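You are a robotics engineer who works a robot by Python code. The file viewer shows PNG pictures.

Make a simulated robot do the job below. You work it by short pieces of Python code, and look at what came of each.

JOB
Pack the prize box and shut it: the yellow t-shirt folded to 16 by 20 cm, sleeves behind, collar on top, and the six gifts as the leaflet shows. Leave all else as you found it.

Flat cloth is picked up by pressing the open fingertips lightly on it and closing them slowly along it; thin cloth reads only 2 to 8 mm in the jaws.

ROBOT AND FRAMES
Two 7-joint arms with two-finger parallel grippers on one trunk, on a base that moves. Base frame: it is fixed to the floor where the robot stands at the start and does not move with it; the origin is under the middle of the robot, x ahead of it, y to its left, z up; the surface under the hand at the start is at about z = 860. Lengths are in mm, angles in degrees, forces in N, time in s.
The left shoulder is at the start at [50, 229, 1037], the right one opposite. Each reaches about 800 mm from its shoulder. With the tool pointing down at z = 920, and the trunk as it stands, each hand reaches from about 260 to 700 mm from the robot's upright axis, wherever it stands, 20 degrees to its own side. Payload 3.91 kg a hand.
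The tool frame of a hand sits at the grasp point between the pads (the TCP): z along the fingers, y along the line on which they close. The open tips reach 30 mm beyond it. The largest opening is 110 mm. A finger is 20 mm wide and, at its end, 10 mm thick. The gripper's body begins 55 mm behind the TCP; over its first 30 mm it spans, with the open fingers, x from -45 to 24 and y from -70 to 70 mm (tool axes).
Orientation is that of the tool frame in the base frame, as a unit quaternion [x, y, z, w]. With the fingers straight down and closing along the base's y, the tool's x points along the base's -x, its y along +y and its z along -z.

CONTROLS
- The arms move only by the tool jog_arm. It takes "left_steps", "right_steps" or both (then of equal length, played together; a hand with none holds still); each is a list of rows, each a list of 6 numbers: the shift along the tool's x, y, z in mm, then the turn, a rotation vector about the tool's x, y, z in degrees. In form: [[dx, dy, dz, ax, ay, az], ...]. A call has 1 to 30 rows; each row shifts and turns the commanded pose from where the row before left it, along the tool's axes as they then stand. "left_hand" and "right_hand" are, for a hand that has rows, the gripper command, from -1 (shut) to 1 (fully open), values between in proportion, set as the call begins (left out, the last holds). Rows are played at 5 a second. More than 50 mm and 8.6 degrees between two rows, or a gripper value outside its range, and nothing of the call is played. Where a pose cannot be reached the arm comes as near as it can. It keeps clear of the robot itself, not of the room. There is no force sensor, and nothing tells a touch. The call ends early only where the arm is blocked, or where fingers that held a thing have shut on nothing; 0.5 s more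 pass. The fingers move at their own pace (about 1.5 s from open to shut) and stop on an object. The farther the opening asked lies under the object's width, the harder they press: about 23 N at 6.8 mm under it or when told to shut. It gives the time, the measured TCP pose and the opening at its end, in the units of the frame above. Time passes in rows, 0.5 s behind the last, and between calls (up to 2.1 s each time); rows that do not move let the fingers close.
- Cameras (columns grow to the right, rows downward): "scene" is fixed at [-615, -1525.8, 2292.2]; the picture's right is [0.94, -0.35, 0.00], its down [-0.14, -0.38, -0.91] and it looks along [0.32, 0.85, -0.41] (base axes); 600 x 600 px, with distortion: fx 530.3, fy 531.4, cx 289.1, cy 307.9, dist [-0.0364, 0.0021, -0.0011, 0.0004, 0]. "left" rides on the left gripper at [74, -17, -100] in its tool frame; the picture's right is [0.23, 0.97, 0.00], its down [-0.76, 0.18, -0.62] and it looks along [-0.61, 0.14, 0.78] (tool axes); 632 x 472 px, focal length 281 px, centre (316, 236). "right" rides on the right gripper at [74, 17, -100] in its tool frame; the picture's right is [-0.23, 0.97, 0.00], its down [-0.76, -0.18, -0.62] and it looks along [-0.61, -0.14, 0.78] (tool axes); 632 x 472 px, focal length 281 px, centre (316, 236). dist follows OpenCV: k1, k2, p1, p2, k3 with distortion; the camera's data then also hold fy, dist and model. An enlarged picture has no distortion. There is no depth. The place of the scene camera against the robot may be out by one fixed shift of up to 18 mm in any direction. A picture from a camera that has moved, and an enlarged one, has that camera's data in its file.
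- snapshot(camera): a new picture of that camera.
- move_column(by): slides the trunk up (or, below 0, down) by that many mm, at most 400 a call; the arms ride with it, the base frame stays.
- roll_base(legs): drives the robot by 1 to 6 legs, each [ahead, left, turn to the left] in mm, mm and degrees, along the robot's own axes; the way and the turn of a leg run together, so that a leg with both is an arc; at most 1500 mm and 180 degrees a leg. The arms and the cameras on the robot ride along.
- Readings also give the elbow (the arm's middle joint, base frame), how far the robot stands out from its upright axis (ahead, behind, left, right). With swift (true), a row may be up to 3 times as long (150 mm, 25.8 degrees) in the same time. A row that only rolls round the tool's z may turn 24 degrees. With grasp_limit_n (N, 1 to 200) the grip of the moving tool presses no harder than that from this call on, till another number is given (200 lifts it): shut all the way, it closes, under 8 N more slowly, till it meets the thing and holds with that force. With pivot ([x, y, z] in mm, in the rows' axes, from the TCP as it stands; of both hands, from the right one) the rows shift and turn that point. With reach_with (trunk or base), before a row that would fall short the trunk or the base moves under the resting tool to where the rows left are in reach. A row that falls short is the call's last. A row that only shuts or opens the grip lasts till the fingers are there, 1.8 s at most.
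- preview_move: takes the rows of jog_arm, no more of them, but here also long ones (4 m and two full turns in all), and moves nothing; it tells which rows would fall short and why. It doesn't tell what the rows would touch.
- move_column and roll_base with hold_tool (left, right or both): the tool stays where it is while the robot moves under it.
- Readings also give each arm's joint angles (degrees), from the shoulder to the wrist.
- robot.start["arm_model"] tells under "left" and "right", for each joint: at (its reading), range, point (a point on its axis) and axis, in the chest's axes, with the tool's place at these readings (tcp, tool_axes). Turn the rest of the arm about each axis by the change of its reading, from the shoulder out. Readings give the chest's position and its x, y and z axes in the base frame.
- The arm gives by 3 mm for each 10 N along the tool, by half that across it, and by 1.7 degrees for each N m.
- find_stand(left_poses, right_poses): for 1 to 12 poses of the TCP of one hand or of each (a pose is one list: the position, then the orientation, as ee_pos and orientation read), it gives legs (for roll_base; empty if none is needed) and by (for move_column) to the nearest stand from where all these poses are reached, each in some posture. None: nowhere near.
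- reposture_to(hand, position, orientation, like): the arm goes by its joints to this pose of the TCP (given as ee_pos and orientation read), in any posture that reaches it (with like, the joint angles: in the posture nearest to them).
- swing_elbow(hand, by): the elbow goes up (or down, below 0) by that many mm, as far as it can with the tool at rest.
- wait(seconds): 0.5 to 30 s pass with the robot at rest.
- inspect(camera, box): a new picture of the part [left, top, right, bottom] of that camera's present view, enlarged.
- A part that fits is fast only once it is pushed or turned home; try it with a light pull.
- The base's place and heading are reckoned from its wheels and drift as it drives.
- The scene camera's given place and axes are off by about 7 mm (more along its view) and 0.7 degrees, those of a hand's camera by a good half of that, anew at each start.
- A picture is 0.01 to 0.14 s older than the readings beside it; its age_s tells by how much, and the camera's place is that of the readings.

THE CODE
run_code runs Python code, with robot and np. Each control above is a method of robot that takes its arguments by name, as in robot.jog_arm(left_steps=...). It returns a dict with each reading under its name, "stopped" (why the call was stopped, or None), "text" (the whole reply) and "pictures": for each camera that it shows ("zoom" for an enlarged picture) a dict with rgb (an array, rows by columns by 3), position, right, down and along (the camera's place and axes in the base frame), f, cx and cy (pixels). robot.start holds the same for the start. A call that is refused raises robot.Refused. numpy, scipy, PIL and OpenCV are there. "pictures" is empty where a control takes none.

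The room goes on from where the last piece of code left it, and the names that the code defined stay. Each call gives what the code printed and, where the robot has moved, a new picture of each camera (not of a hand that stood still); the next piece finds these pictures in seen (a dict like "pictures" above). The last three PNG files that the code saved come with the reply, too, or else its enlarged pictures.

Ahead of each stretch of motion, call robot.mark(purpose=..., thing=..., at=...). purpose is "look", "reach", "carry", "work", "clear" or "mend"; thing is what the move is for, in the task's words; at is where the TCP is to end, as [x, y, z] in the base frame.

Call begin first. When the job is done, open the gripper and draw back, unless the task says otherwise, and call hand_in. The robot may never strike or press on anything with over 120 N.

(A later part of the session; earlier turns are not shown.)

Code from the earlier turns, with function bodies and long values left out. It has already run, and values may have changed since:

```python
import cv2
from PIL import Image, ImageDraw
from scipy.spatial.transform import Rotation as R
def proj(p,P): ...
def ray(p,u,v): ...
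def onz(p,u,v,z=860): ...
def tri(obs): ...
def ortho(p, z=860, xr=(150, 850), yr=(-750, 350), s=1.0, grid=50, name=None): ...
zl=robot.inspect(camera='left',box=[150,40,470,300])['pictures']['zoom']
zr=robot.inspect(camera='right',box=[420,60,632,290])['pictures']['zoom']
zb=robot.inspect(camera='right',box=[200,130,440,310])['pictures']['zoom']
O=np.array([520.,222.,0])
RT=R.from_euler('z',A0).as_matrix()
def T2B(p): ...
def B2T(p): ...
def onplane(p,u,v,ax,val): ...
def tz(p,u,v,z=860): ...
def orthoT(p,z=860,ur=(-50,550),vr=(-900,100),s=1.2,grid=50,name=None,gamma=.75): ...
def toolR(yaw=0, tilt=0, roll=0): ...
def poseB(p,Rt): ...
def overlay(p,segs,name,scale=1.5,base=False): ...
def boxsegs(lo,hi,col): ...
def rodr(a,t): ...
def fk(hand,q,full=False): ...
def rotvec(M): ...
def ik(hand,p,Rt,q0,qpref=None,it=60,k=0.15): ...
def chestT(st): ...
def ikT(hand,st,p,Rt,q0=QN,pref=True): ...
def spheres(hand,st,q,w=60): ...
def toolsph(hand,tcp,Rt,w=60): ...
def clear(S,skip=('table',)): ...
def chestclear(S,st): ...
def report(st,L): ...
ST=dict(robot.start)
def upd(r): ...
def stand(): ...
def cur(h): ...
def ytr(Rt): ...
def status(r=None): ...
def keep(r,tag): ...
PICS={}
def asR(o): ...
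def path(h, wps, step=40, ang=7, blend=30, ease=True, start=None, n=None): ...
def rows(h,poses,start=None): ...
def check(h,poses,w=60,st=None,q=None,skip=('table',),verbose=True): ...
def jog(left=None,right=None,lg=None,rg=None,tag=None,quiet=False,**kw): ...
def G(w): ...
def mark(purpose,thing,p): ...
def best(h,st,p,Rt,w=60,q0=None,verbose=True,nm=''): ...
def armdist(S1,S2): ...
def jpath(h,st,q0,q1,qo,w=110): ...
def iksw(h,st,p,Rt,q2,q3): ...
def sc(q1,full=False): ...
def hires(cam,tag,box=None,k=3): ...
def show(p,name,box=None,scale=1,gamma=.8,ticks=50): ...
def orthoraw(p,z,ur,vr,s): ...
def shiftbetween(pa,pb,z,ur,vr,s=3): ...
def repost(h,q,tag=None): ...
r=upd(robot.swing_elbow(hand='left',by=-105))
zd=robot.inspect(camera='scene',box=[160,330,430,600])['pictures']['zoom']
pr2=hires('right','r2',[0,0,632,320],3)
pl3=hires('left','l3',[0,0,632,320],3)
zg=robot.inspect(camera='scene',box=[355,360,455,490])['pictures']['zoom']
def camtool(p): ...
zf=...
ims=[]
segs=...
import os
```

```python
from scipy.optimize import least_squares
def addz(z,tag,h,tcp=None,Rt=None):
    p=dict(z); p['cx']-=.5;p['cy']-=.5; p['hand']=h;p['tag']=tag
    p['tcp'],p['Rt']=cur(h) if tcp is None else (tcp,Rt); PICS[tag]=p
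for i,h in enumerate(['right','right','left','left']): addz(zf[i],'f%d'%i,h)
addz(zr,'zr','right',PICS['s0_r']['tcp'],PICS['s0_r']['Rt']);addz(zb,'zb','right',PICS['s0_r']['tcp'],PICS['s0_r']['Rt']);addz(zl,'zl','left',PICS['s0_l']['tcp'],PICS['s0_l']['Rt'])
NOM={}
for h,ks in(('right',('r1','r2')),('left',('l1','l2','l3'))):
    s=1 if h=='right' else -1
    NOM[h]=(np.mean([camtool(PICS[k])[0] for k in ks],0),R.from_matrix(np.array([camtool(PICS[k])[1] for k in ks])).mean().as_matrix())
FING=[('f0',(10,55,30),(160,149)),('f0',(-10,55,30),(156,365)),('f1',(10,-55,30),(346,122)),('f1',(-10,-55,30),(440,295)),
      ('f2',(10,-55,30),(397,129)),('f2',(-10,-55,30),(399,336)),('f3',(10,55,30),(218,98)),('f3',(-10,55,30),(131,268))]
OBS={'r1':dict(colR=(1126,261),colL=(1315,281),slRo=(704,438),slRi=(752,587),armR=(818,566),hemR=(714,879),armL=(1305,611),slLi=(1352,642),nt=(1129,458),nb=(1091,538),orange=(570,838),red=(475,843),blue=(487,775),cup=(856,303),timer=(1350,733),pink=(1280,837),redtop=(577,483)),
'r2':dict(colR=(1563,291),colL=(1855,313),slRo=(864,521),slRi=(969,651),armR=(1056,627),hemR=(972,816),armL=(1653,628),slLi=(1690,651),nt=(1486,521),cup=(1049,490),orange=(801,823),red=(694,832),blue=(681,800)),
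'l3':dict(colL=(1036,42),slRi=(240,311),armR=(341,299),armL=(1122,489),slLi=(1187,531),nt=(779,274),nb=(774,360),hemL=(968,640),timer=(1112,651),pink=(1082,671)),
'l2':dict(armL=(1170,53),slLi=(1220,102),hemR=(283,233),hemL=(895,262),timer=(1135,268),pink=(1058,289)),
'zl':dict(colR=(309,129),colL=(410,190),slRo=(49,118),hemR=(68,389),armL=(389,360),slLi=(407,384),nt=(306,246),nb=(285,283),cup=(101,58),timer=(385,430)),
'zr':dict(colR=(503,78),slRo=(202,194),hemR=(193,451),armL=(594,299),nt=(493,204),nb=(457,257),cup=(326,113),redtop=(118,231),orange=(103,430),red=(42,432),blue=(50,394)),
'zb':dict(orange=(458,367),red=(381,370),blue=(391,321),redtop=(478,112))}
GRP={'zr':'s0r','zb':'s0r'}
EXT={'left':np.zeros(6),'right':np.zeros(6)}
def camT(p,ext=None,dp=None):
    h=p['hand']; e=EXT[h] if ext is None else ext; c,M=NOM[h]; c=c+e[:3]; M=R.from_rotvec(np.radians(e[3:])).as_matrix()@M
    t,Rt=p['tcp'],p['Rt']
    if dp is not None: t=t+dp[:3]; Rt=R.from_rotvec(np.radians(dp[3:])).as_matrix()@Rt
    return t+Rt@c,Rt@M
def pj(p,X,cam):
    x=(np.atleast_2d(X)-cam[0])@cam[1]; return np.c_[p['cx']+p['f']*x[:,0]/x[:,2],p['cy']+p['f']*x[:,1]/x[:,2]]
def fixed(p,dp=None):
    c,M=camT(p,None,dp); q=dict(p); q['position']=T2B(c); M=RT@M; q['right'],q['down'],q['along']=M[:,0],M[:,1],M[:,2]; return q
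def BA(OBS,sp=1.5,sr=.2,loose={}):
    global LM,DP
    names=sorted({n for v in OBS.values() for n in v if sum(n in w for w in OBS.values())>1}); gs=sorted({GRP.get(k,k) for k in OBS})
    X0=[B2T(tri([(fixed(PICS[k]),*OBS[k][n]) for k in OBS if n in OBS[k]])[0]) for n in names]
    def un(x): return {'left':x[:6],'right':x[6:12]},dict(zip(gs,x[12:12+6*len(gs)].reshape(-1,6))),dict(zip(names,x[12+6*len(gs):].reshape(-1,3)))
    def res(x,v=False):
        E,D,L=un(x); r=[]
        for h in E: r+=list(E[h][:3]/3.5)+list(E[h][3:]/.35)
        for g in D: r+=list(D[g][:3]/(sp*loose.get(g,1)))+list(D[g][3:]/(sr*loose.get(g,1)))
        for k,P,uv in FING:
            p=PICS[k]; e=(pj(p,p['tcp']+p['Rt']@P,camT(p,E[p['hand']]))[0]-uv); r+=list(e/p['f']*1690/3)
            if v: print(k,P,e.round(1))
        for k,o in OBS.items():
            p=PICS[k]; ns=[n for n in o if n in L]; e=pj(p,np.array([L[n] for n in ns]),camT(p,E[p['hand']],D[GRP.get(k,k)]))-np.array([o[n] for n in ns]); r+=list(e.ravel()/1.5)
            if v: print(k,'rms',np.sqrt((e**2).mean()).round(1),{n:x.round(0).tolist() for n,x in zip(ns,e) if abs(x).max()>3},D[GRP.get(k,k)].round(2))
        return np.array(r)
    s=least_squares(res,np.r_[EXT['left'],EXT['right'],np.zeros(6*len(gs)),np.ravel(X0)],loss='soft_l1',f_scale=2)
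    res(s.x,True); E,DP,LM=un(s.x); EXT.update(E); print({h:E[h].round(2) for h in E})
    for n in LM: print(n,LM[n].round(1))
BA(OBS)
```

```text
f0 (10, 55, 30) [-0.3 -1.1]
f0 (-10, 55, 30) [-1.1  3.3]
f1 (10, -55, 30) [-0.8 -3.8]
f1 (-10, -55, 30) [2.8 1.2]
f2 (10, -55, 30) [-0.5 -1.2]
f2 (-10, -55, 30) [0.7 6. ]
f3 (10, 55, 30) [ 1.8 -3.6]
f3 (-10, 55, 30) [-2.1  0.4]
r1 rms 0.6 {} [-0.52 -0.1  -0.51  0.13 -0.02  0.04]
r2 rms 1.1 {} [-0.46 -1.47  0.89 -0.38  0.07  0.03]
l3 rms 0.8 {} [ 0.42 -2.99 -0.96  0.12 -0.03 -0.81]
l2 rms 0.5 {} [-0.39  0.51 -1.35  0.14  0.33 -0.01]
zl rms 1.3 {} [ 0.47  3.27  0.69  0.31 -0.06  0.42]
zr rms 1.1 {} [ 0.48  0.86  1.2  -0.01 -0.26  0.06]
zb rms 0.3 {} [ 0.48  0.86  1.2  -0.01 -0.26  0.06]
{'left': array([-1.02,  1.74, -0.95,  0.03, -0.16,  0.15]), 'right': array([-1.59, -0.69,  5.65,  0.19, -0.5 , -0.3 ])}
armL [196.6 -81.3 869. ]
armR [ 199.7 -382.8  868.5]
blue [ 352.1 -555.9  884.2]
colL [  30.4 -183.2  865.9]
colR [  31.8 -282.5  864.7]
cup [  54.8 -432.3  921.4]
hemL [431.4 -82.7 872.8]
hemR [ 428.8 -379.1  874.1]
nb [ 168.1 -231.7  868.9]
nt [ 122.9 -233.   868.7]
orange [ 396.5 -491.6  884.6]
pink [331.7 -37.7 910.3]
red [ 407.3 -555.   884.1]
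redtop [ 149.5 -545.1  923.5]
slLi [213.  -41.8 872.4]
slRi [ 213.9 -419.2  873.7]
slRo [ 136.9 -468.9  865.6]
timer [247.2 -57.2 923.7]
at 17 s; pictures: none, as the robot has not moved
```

```python
def plan(p,z,c,half=40,s=8,circles=(),gamma=.7,grid=10):
    I=orthoT(p,z,(c[0]-half,c[0]+half),(c[1]-half,c[1]+half),s,grid=grid,gamma=gamma); D=ImageDraw.Draw(I)
    for u,v,r in circles:
        x=(c[1]+half-v)*s;y=(c[0]+half-u)*s; D.ellipse([x-r*s,y-r*s,x+r*s,y+r*s],outline='cyan'); D.line([x-4,y,x+4,y],fill='cyan');D.line([x,y-4,x,y+4],fill='cyan')
    return np.array(I)
f1=fixed(PICS['r1'],DP['r1']); f2=fixed(PICS['r2']); fb=fixed(PICS['zb'],DP['s0r'])
Image.fromarray(np.hstack([plan(f2,920.5,(55,-432)),plan(f2,862,(55,-432)),plan(f1,921.4,(55,-432))])).save('a.png')
Image.fromarray(np.hstack([plan(f1,884.3,(325,-520),125,4),plan(fb,884.3,(325,-520),125,4)])).save('b.png')
```

```text
at 17 s; pictures: a.png, b.png
```

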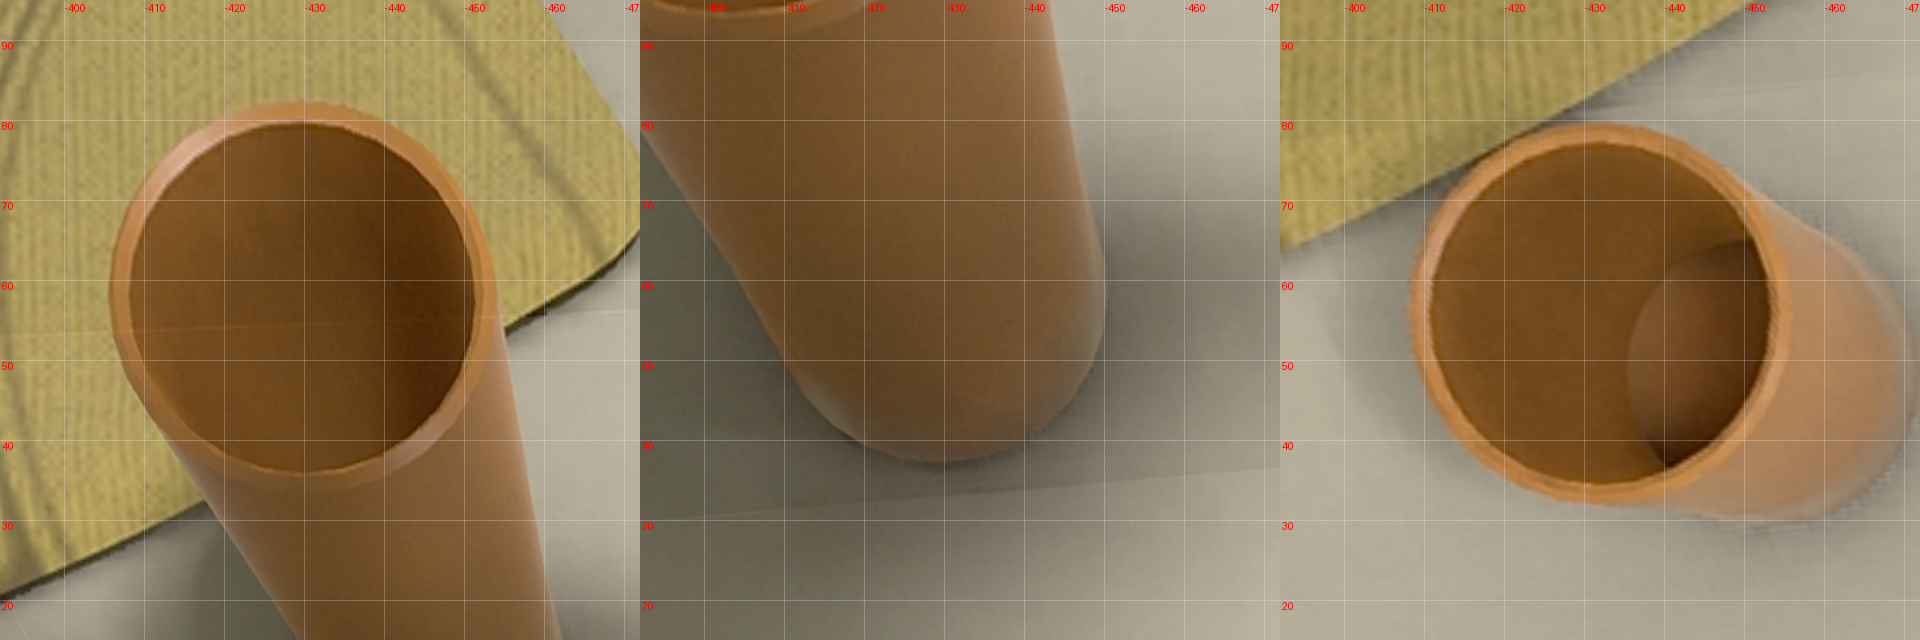

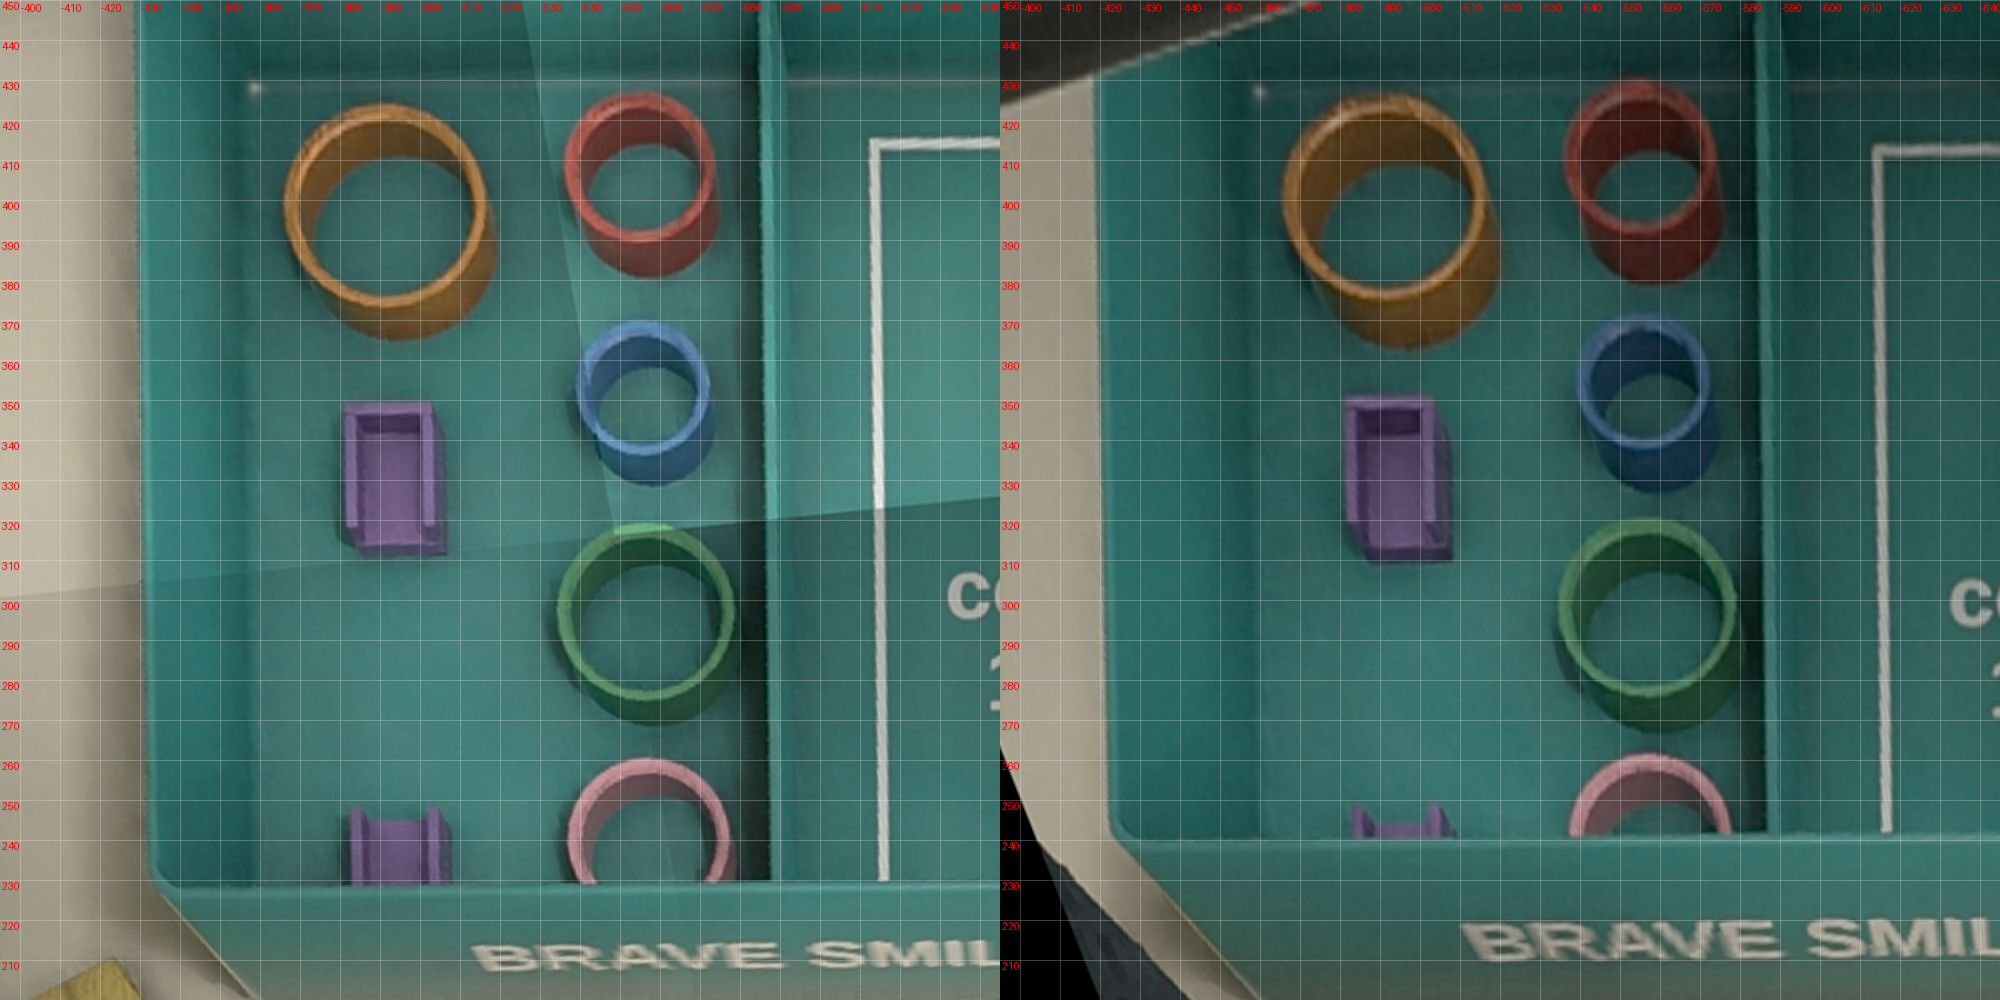

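```python
def intool(p,u,v,ax,val):
    q=fixed(p); o=p['Rt'].T@(B2T(q['position'])-p['tcp']); d=p['Rt'].T@RT.T@ray(q,u,v); return (o+d*(val-o[ax])/d[ax]).round(1)
for uv in[(265,127),(300,145),(420,278),(523,281),(630,390)]: print(intool(PICS['f0'],*uv,0,10))
for uv in[(1578,775),(1720,753),(1818,845)]: print('carrier',intool(PICS['r2'],*uv,0,12))
F={k:fixed(PICS[k],DP[GRP.get(k,k)]) for k in OBS}
def triT(*o):
    X,e=tri(o); return B2T(X).round(1),np.round(e,1)
print('front left top',triT((F['r1'],727,613),(F['r2'],908,780),(F['zb'],605,219)))
print('front left bottom',triT((F['r1'],697,560),(F['r2'],893,630)))
print('divider back top',triT((F['r1'],423,897),(F['r2'],643,886),(F['zb'],338,416)))
for z in(930,935,940): print(z,'FL',tz(F['r1'],727,613,z),'FR',tz(F['r1'],79,556,z),'BR',tz(F['r1'],104,908,z),'BL',tz(F['r1'],631,945,z))
print('bottom',tz(F['r1'],112,512,862),tz(F['r1'],697,560,862),tz(F['r2'],893,630,862),tz(F['r2'],0,628,862))
print('table',tz(F['r1'],67,72,862),tz(F['r1'],800,942,862),tz(F['l3'],1860,193,862),tz(F['l2'],996,283,862),tz(F['l2'],300,260,862),tz(F['l2'],1300,112,862))
print('frame',triT((F['l3'],1333,523),(F['l2'],1383,66)))
```

```text
[10.  62.8 29.9]
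[10.  64.  25.9]
[10.  63.9  4.5]
[10.  69.   1.9]
[ 10.   68.9 -11.4]
carrier [ 12.   58.5 -42.2]
carrier [ 12.   69.6 -42.1]
carrier [ 12.   69.7 -52.3]
front left top (array([ 206.8, -451.4,  934.3]), array([0.8, 0.8, 0.7]))
front left bottom (array([ 204. , -453.4,  867.7]), array([0.8, 0.8]))
divider back top (array([ 440.4, -587.7,  907.2]), array([0.6, 0.6, 1.1]))
930 FL [ 207.9 -450.3  930. ] FR [ 211.2 -799.2  930. ] BR [ 452.  -799.1  930. ] BL [ 449.  -444.6  930. ]
935 FL [ 205.8 -452.1  935. ] FR [ 209.1 -798.1  935. ] BR [ 447.8 -797.9  935. ] BL [ 444.7 -446.5  935. ]
940 FL [ 203.7 -454.   940. ] FR [ 207.  -796.9  940. ] BR [ 443.5 -796.8  940. ] BL [ 440.5 -448.4  940. ]
bottom [ 212.1 -794.6  862. ] [ 205.9 -452.3  862. ] [ 213.6 -451.3  862. ] [ 214.2 -779.3  862. ]
table [   8.9 -805.1  862. ] [ 490.4 -291.6  862. ] [2.00e-01 1.14e+01 8.62e+02] [504.6  31.6 862. ] [ 516.2 -385.4  862. ] [230.7  23.3 862. ]
frame (array([185.6,  15.7, 865.6]), array([0.6, 0.6]))
at 17 s; pictures: none, as the robot has not moved
```

```python
_hires=hires
def hires(cam,tag,box=None,k=3):
    p=_hires(cam,tag,box,k); p['stand']=stand()
    if cam!='scene': p['q']=np.array(ST[cam+'_joint angles'])
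    return p
Rg=toolR(15,20); C=np.array([58,-429.7,920.]); Pg=C-Rg[:,2]*19
ps_=path('right',[(Pg-Rg[:,2]*40,Rg),(Pg,Rg)],step=25,blend=15); check('right',ps_,70)
mark('reach','cup',Pg)
jog(right=ps_,rg=G(68))
pr3=hires('right','r3',[120,0,520,300],3); show(pr3,'a.png',ticks=100)
```

```text
right rows 5 clear (191, 'shelf', 4, 1) ikerr 0.0 chest 116 margin 9 q_end [ 32.  43. -45. 121.  38. -96.  56.]
left [   7.3 -189.8 1017.5] ytr [ 5.5 39.   1.2] w 109.9 q [  27    4  -37  118    2 -103   26] elbow [-301.  -86.  964.]
right [  52.1 -431.7  937.9] ytr [14.7 19.5 -0.1] w 67.9 q [ 32  42 -44 120  38 -97  56] elbow [-105. -722. 1038.]
stand [-421.3 -377.    18.7 1232. ] t 18.0
at 18 s; pictures: scene, right, a.png
```

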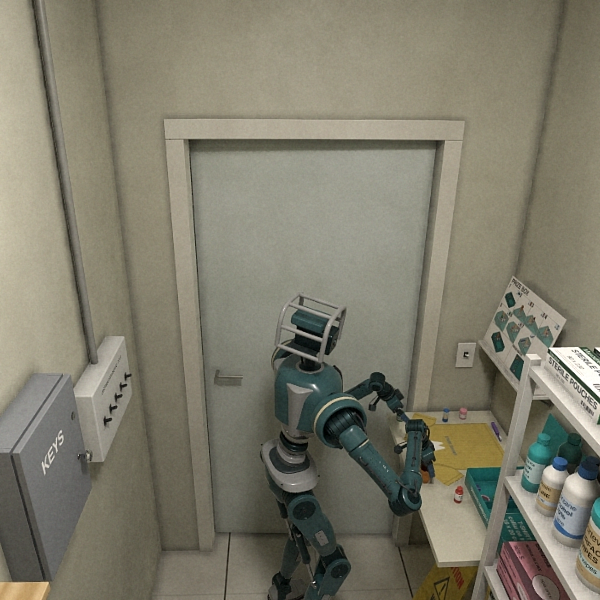

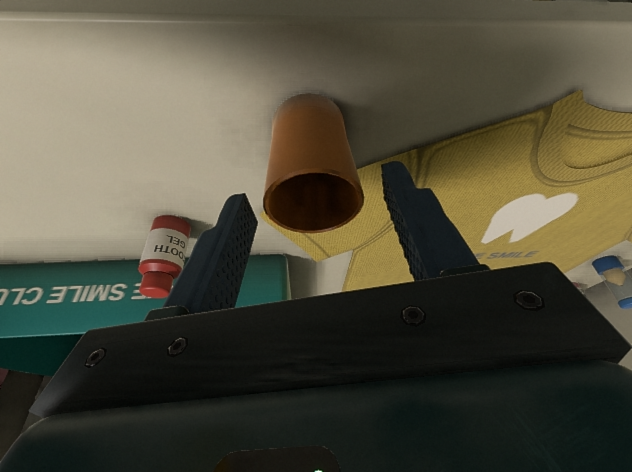

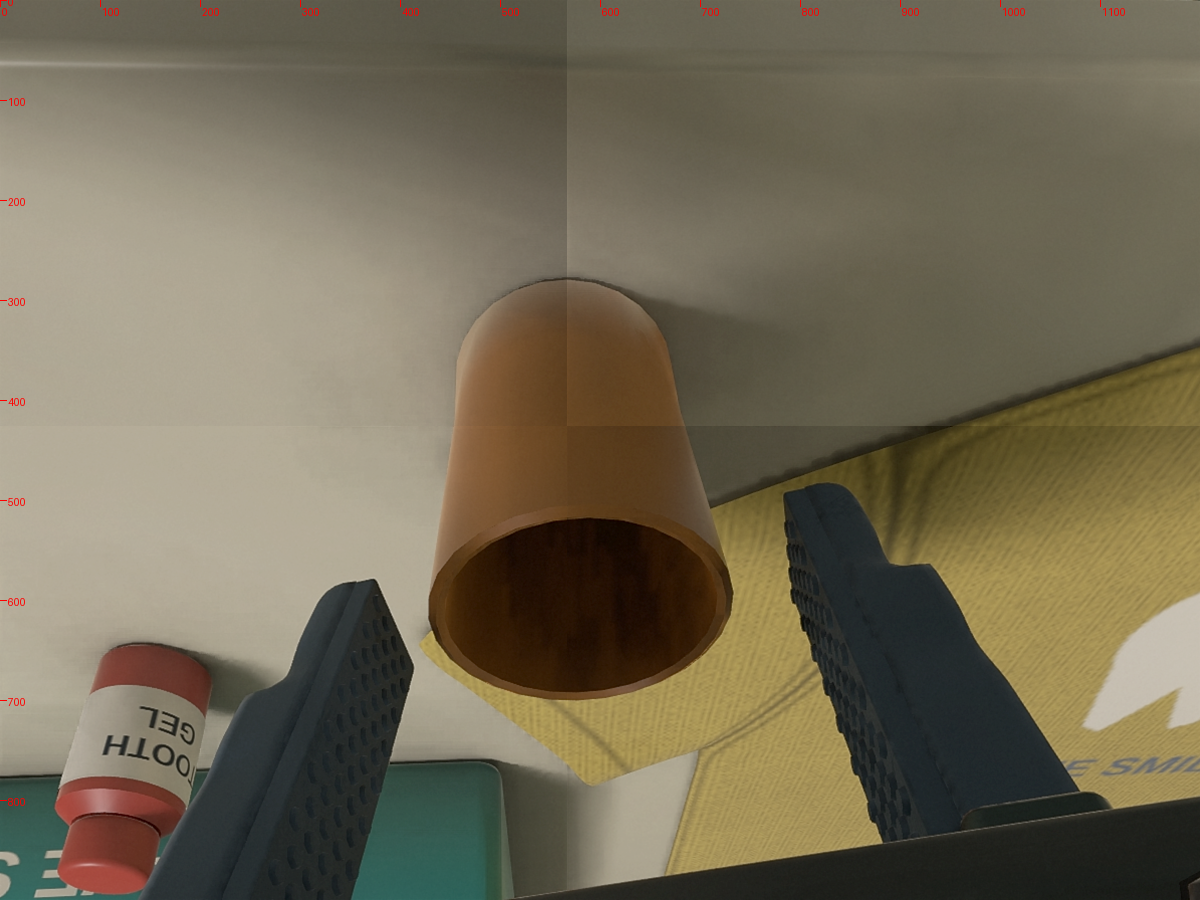

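```python
from scipy.ndimage import map_coordinates
def model_pts(els,x,cam,n=48):
    # x: centre(3), lean about u and v (deg), radius change; els: ('c',r,h,a0,a1) circle arc (angle 0 = toward the camera), ('s',r0,h0,r1,h1,side) silhouette
    Rm=R.from_rotvec(np.radians([x[3],x[4],0])).as_matrix(); ax=Rm[:,2]; c=x[:3]; out=[];tan=[]
    d=cam-c; e1=d-ax*(d@ax); D=np.linalg.norm(e1); e1/=D; e2=np.cross(ax,e1)
    for e in els:
        if e[0]=='c':
            a=np.radians(np.linspace(e[3],e[4],max(6,int(n*abs(e[4]-e[3])/360)))); r=e[1]+x[5]
            out.append(c+ax*e[2]+r*(np.outer(np.cos(a),e1)+np.outer(np.sin(a),e2))); tan.append(np.outer(-np.sin(a),e1)+np.outer(np.cos(a),e2))
        else:
            _,r0,h0,r1,h1,s=e; r0=r0+x[5];r1=r1+x[5]; k=(r1-r0)/(h1-h0); a=s*np.arccos(np.clip((r0+k*(d@ax-h0))/D,-1,1)); g=np.cos(a)*e1+np.sin(a)*e2
            t=np.linspace(0,1,12)[:,None]; out.append(c+ax*(h0+(h1-h0)*t)+g*(r0+(r1-r0)*t)); tan.append(np.tile(ax+g*k,(12,1)))
    return np.vstack(out),np.vstack(tan)
def pT(q,X): return proj(q,np.atleast_2d(X)@RT.T+O)[0]
def fitrev(q,els,x0,free=(0,1),search=(10,6,3,2),name=None,sig=None):
    im=cv2.GaussianBlur(cv2.cvtColor(np.clip(255*(q['rgb']/255.)**.7,0,255).astype('u1'),cv2.COLOR_RGB2LAB).astype('f4'),(0,0),.9)*[1,1.6,1.6]
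    x=np.zeros(6); x[:len(x0)]=x0; xi=x.copy(); cam=B2T(q['position']); free=list(free)
    for S in search:
        P,Tn=model_pts(els,x,cam); uv=pT(q,P); t=pT(q,P+Tn*.1)-uv; t/=np.linalg.norm(t,axis=1)[:,None]; nn=np.c_[-t[:,1],t[:,0]]
        s=np.arange(-S-1,S+1.01,.25); pr=0
        for o in(-2,0,2):
            XY=uv[:,None]+s[None,:,None]*nn[:,None]+o*t[:,None]
            pr=pr+np.stack([map_coordinates(im[...,c],[XY[...,1],XY[...,0]],order=1,mode='nearest') for c in range(3)],-1)
        g=np.linalg.norm(pr[:,8:]-pr[:,:-8],axis=2)/3; ss=s[4:-4]; g2=g*np.exp(-(ss/S)**2*.5); j=g2.argmax(1); off=ss[j]; w=np.clip(g[np.arange(len(j)),j]/8,0,1); tg=uv+off[:,None]*nn
        def f(y):
            xx=x.copy();xx[free]=y; e=((pT(q,model_pts(els,xx,cam)[0])-tg)*nn).sum(1)*w
            return e if sig is None else np.r_[e,(xx-xi)[free]/np.array(sig)]
        so=least_squares(f,x[free],loss='cauchy',f_scale=.8); x[free]=so.x
    P,_=model_pts(els,x,cam,n=90); uv=pT(q,P); e=np.abs(so.fun[:len(w)])
    lo=np.maximum(uv.min(0)-40,0).astype(int);hi=(uv.max(0)+40).astype(int); sc=620/max(hi-lo)
    I=Image.fromarray(np.clip(255*(q['rgb']/255.)**.65,0,255).astype('u1')).crop((*lo,*hi)).resize(tuple(((hi-lo)*sc).astype(int)),Image.LANCZOS); D=ImageDraw.Draw(I)
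    for a in (uv-lo+.5)*sc: D.ellipse([a[0]-1,a[1]-1,a[0]+1,a[1]+1],fill='cyan')
    VIS.append(I); print(name,x.round(2),'med',np.median(e).round(2),'inl',(e<1).mean().round(2)); return x
VIS=[]
def vis(name='a.png'):
    n=len(VIS);c=min(n,3); I=Image.new('RGB',(620*c,620*((n+2)//3)))
    for i,v in enumerate(VIS): I.paste(v,(620*(i%3),620*(i//3)))
    I.save(name); VIS.clear()
def tool_of(h,X): p,Rt=cur(h); return Rt.T@(np.array(X)-p)
CUP=[('c',24,0,90,270),('c',21.5,0,-180,180),('c',20.7,-59,-70,70),('s',24,-3,20.9,-56,1),('s',24,-3,20.9,-56,-1)]
for k in('r2','r3'):
    q=fixed(PICS[k])
    x=fitrev(q,CUP[:2],[58,-430,920.5],(0,1,2),name=k); x=fitrev(q,CUP,x,(0,1,2,3,4),search=(8,4,2),name=k); print(tool_of('right',x[:3]))
vis()
```

```text
r2 [  56.85 -430.11  921.42    0.      0.      0.  ] med 0.32 inl 0.99
r2 [ 5.7790e+01 -4.2978e+02  9.2055e+02  5.2000e-01 -6.5000e-01  0.0000e+00] med 0.24 inl 0.89
[ 0.09807551  0.44150272 18.36395623]
r3 [  51.33 -430.01  923.97    0.      0.      0.  ] med 0.65 inl 0.64
r3 [ 5.2550e+01 -4.3041e+02  9.2362e+02  2.3100e+00  6.5000e-01  0.0000e+00] med 0.38 inl 0.82
[ 3.99742926  1.15679432 13.72644554]
at 18 s; pictures: a.png
```

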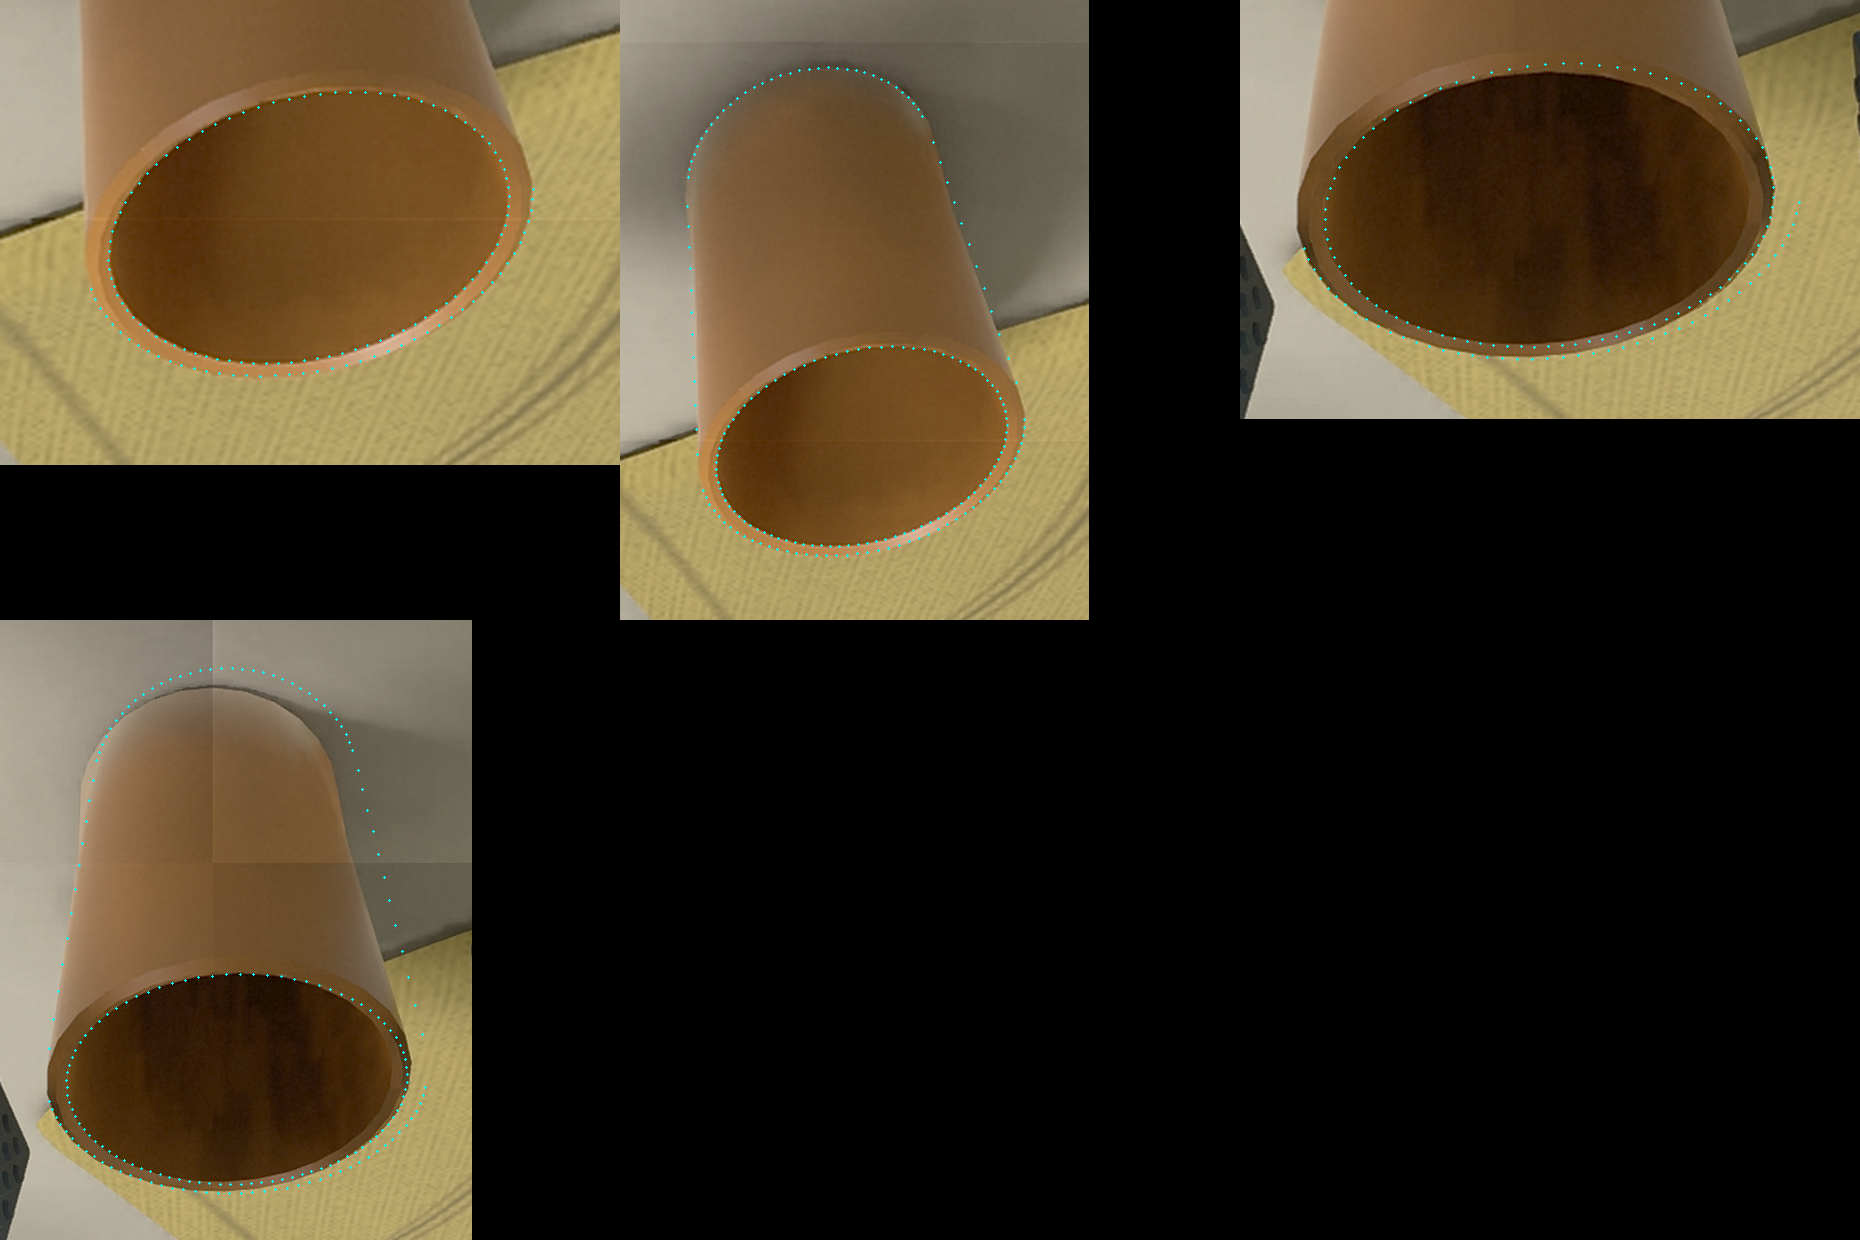

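```python
p=PICS['r3']; print(camtool(p)[0].round(2),NOM['right'][0].round(2), np.degrees(rotvec(camtool(p)[1]@NOM['right'][1].T)).round(2))
s=robot.snapshot(camera='right'); print({k:v for k,v in s.items() if k!='pictures'}); print({k:v for k,v in s['pictures']['right'].items() if k!='rgb'})
print(ST['right_ee_pos'],ST['right_orientation'])
q=fixed(p); c0=tz(q,581,607,920.5); print(c0, tz(q,430,605,920.5),tz(q,733,595,920.5),tz(q,575,699,920.5))
x=fitrev(q,CUP[:2],[58.5,-428,920.5],(0,1),search=(6,4,2),name='r3'); x=fitrev(q,CUP,x,(0,1,2,3,4),search=(8,4,2),name='r3'); print(tool_of('right',x[:3])); vis()
```

```text
[  74.6    17.69 -100.35] [  74.36   17.53 -100.31] [ 0.03 -0.07  0.04]
{'stopped': None, 'text': 'taken', 'taken': ''}
{'position': array([ 328.6, -178.6, 1007.6]), 'right': array([0.2806, 0.957 , 0.0742]), 'down': array([ 0.4958, -0.2107,  0.8425]), 'along': array([ 0.8218, -0.1997, -0.5336]), 'f': 280.9, 'cx': 316.0, 'cy': 236.0, 'age_s': 0.019}
[430.9, -203.6, 937.9] [0.034, 0.985, -0.007, 0.169]
[  53.6 -431.1  920.5] [  52.1 -454.1  920.5] [  51.6 -407.4  920.5] [  80.1 -431.1  920.5]
r3 [  57.8  -428.77  920.5     0.      0.      0.  ] med 0.49 inl 0.65
r3 [  54.82 -429.11  922.43   -1.48   -1.03    0.  ] med 0.31 inl 0.75
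[ 2.01378534  1.83268119 15.69064007]
at 18 s; pictures: a.png
```

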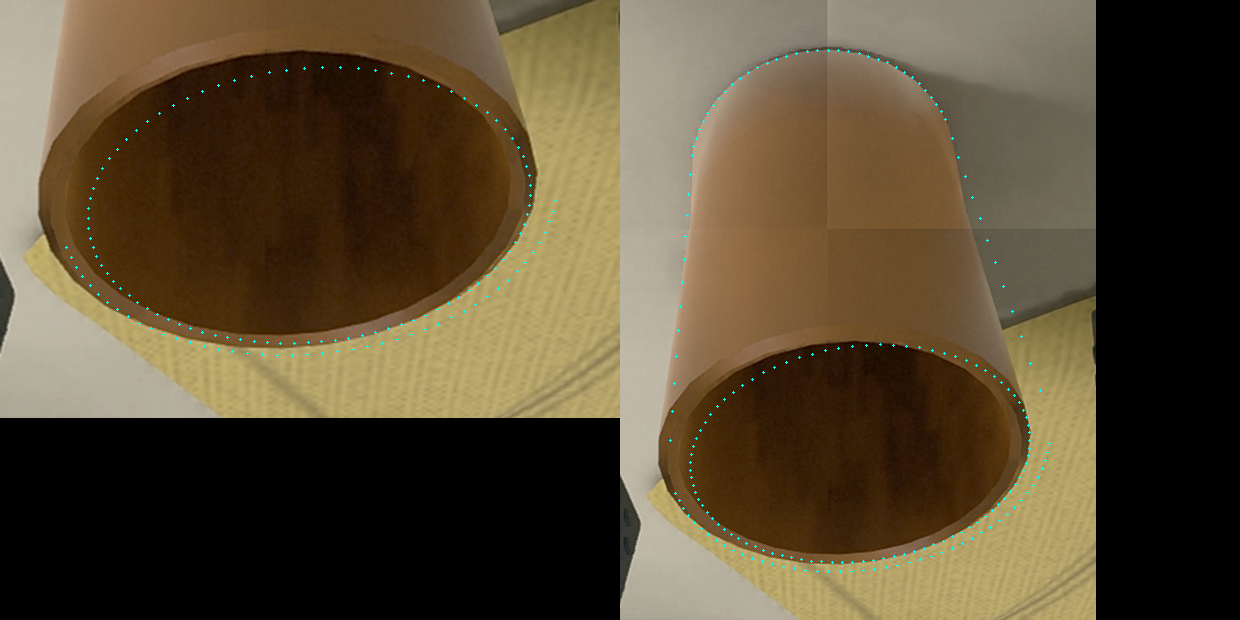

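```python
def coarse(q,els,x0,rad=5,st_=.5):
    im=cv2.GaussianBlur(cv2.cvtColor(np.clip(255*(q['rgb']/255.)**.7,0,255).astype('u1'),cv2.COLOR_RGB2LAB).astype('f4'),(0,0),1.5)*[1,1.6,1.6]
    x=np.zeros(6); x[:len(x0)]=x0; cam=B2T(q['position']); P,Tn=model_pts(els,x,cam); uv=pT(q,P); t=pT(q,P+Tn*.1)-uv; t/=np.linalg.norm(t,axis=1)[:,None]; nn=np.c_[-t[:,1],t[:,0]]
    gs=np.arange(-rad,rad+.01,st_); D=np.array([[a,b,0] for a in gs for b in gs]); UV=pT(q,(P[None]+D[:,None]).reshape(-1,3)).reshape(len(D),-1,2)
    sm=lambda XY: np.stack([map_coordinates(im[...,c],[XY[...,1],XY[...,0]],order=1,mode='nearest') for c in range(3)],-1)
    sc=np.sqrt(np.linalg.norm(sm(UV+1.5*nn)-sm(UV-1.5*nn),axis=2)).mean(1); x[:3]+=D[sc.argmax()]; return x
def hires(cam,tag,box=None,k=3):
    p=_hires(cam,tag,box,k); p['stand']=stand()
    if cam!='scene':
        p['q']=np.array(ST[cam+'_joint angles']); M=RT.T@np.array([p['right'],p['down'],p['along']]).T
        p['Rt']=R.from_matrix(M@NOM[cam][1].T).as_matrix(); p['tcp']=B2T(p['position'])-p['Rt']@NOM[cam][0]
    return p
x=fitrev(q,CUP,coarse(q,CUP,[57,-431,920.5]),(0,1,2,3,4),search=(6,4,2),name='r3'); print(tool_of('right',x[:3]))
def hold(h,n=1): return [cur(h)]*n
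mark('reach','cup',Pg)
r=upd(robot.jog_arm(right_steps=[[0]*6],right_hand=-1)); status(r)
pr4=hires('right','r4',[120,0,520,300],3); q=fixed(pr4)
x=fitrev(q,CUP[1:],coarse(q,CUP[1:],x[:3]),(0,1,2,3,4),search=(6,4,2),name='r4'); print(tool_of('right',x[:3])); vis()
```

```text
r3 [ 5.6760e+01 -4.3088e+02  9.1986e+02  5.7000e-01 -5.9000e-01  0.0000e+00] med 0.25 inl 0.82
[ 1.53091993 -0.36346574 18.59255086]
left [   7.2 -189.7 1017.4] ytr [ 5.5 39.   1.2] w 109.9 q [  27    4  -37  118    2 -103   26] elbow [-301.  -86.  964.]
right [  51.9 -431.6  937.9] ytr [14.7 19.6 -0.2] w 46.7 q [ 32  42 -44 120  38 -97  56] elbow [-105. -722. 1038.]
stand [-421.3 -377.    18.7 1232. ] t 19.1
r4 [ 5.6530e+01 -4.3095e+02  9.1990e+02  5.5000e-01 -6.7000e-01  0.0000e+00] med 0.28 inl 0.79
[ 1.674494   -0.42774733 18.50898694]
at 19 s; pictures: scene, right, a.png
```

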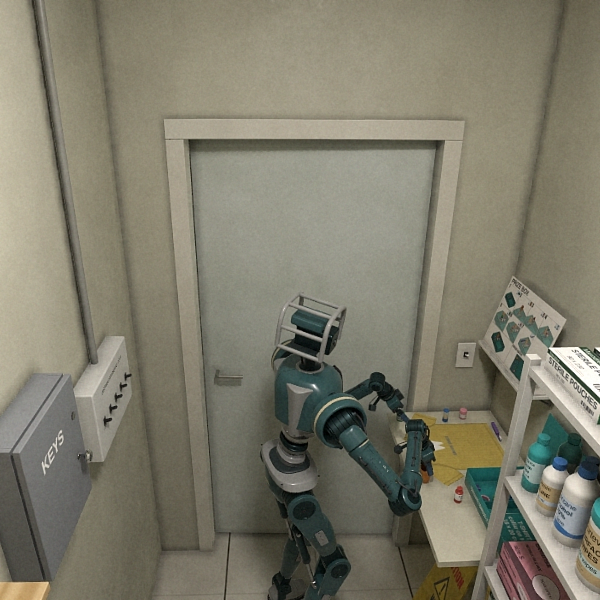

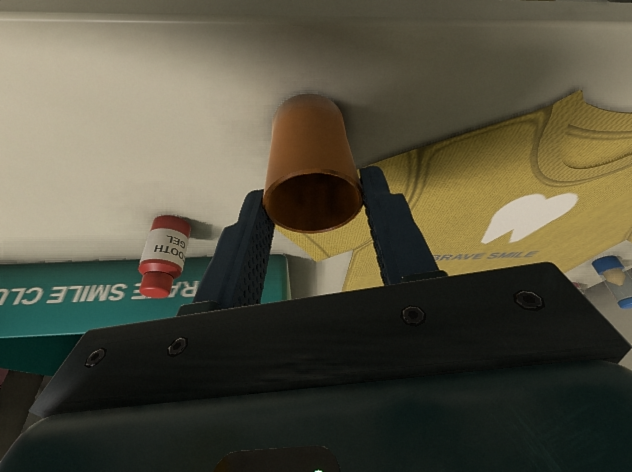

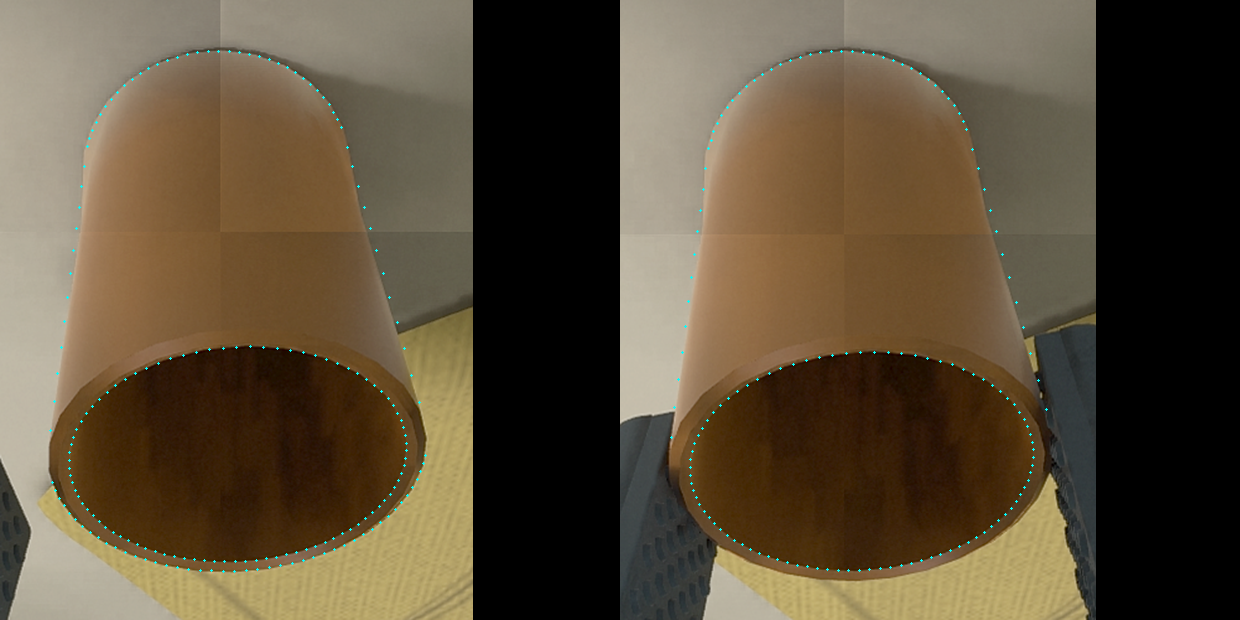

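```python
def roll_to(u,v,hd,**kw):
    s=stand(); d=R.from_euler('z',-s[2],degrees=True).apply([u-s[0],v-s[1],0])
    r=upd(robot.roll_base(legs=[[float(d[0]),float(d[1]),float(hd-s[2])]],**kw)); status(r); return r
HELD=dict(c=tool_of('right',x[:3]),ax=cur('right')[1].T@R.from_rotvec(np.radians([x[3],x[4],0])).apply([0,0,1]))
p,Rt=cur('right')
mark('carry','cup',(391,-493,941))
ps_=path('right',[(p+[0,0,35],None),(p+[25,-12,88],None)],step=35); check('right',ps_,48)
r=jog(right=ps_)
if not r['stopped'] and ST['right_gripper_width']>40:
    r=roll_to(-310,-385,18.7)
    if not r['stopped']:
        ps_=path('right',[((300,-495,1025),(15,20))]); check('right',ps_,48); jog(right=ps_)
        pr5=hires('right','r5',[60,0,560,300],3); show(pr5,'a.png',ticks=100)
```

```text
right rows 4 clear (172, 'shelf', 4, 3) ikerr 0.0 chest 152 margin 7 q_end [  43.   43.  -38.  120.   49. -108.   53.]
left [   7.3 -189.9 1017.4] ytr [ 5.5 39.   1.2] w 109.9 q [  27    4  -37  118    2 -102   26] elbow [-301.  -86.  964.]
right [  76.4 -443.7 1026.3] ytr [14.7 19.6 -0.2] w 46.7 q [  47   46  -44  120   52 -104   56] elbow [ -67. -725. 1090.]
stand [-421.3 -377.    18.7 1232.6] t 20.4
left [ 119.  -198.2 1017.5] ytr [ 5.4 39.   1.2] w 109.9 q [  27    4  -37  118    2 -102   26] elbow [-190.  -95.  964.]
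right [ 188.1 -452.4 1026.5] ytr [14.7 19.8 -0.2] w 46.7 q [  47   46  -44  120   52 -104   56] elbow [  44. -734. 1090.]
stand [-309.7 -385.7   18.7 1232.4] t 22.0
right rows 4 clear (57, 'shelf', 4, 2) ikerr 0.0 chest 199 margin 13 q_end [ 52.  47. -42.  97.  54. -94.  37.]
left [ 119.6 -198.2 1017.3] ytr [ 5.4 39.   1.2] w 109.9 q [  27    4  -37  118    2 -102   26] elbow [-190.  -95.  964.]
right [ 300.4 -495.4 1024. ] ytr [15.2 20.1  0.1] w 46.7 q [ 52  47 -41  97  54 -94  36] elbow [  56. -732. 1107.]
stand [-309.1 -385.8   18.7 1232.4] t 23.3
at 23 s; pictures: scene, right, left, a.png
```

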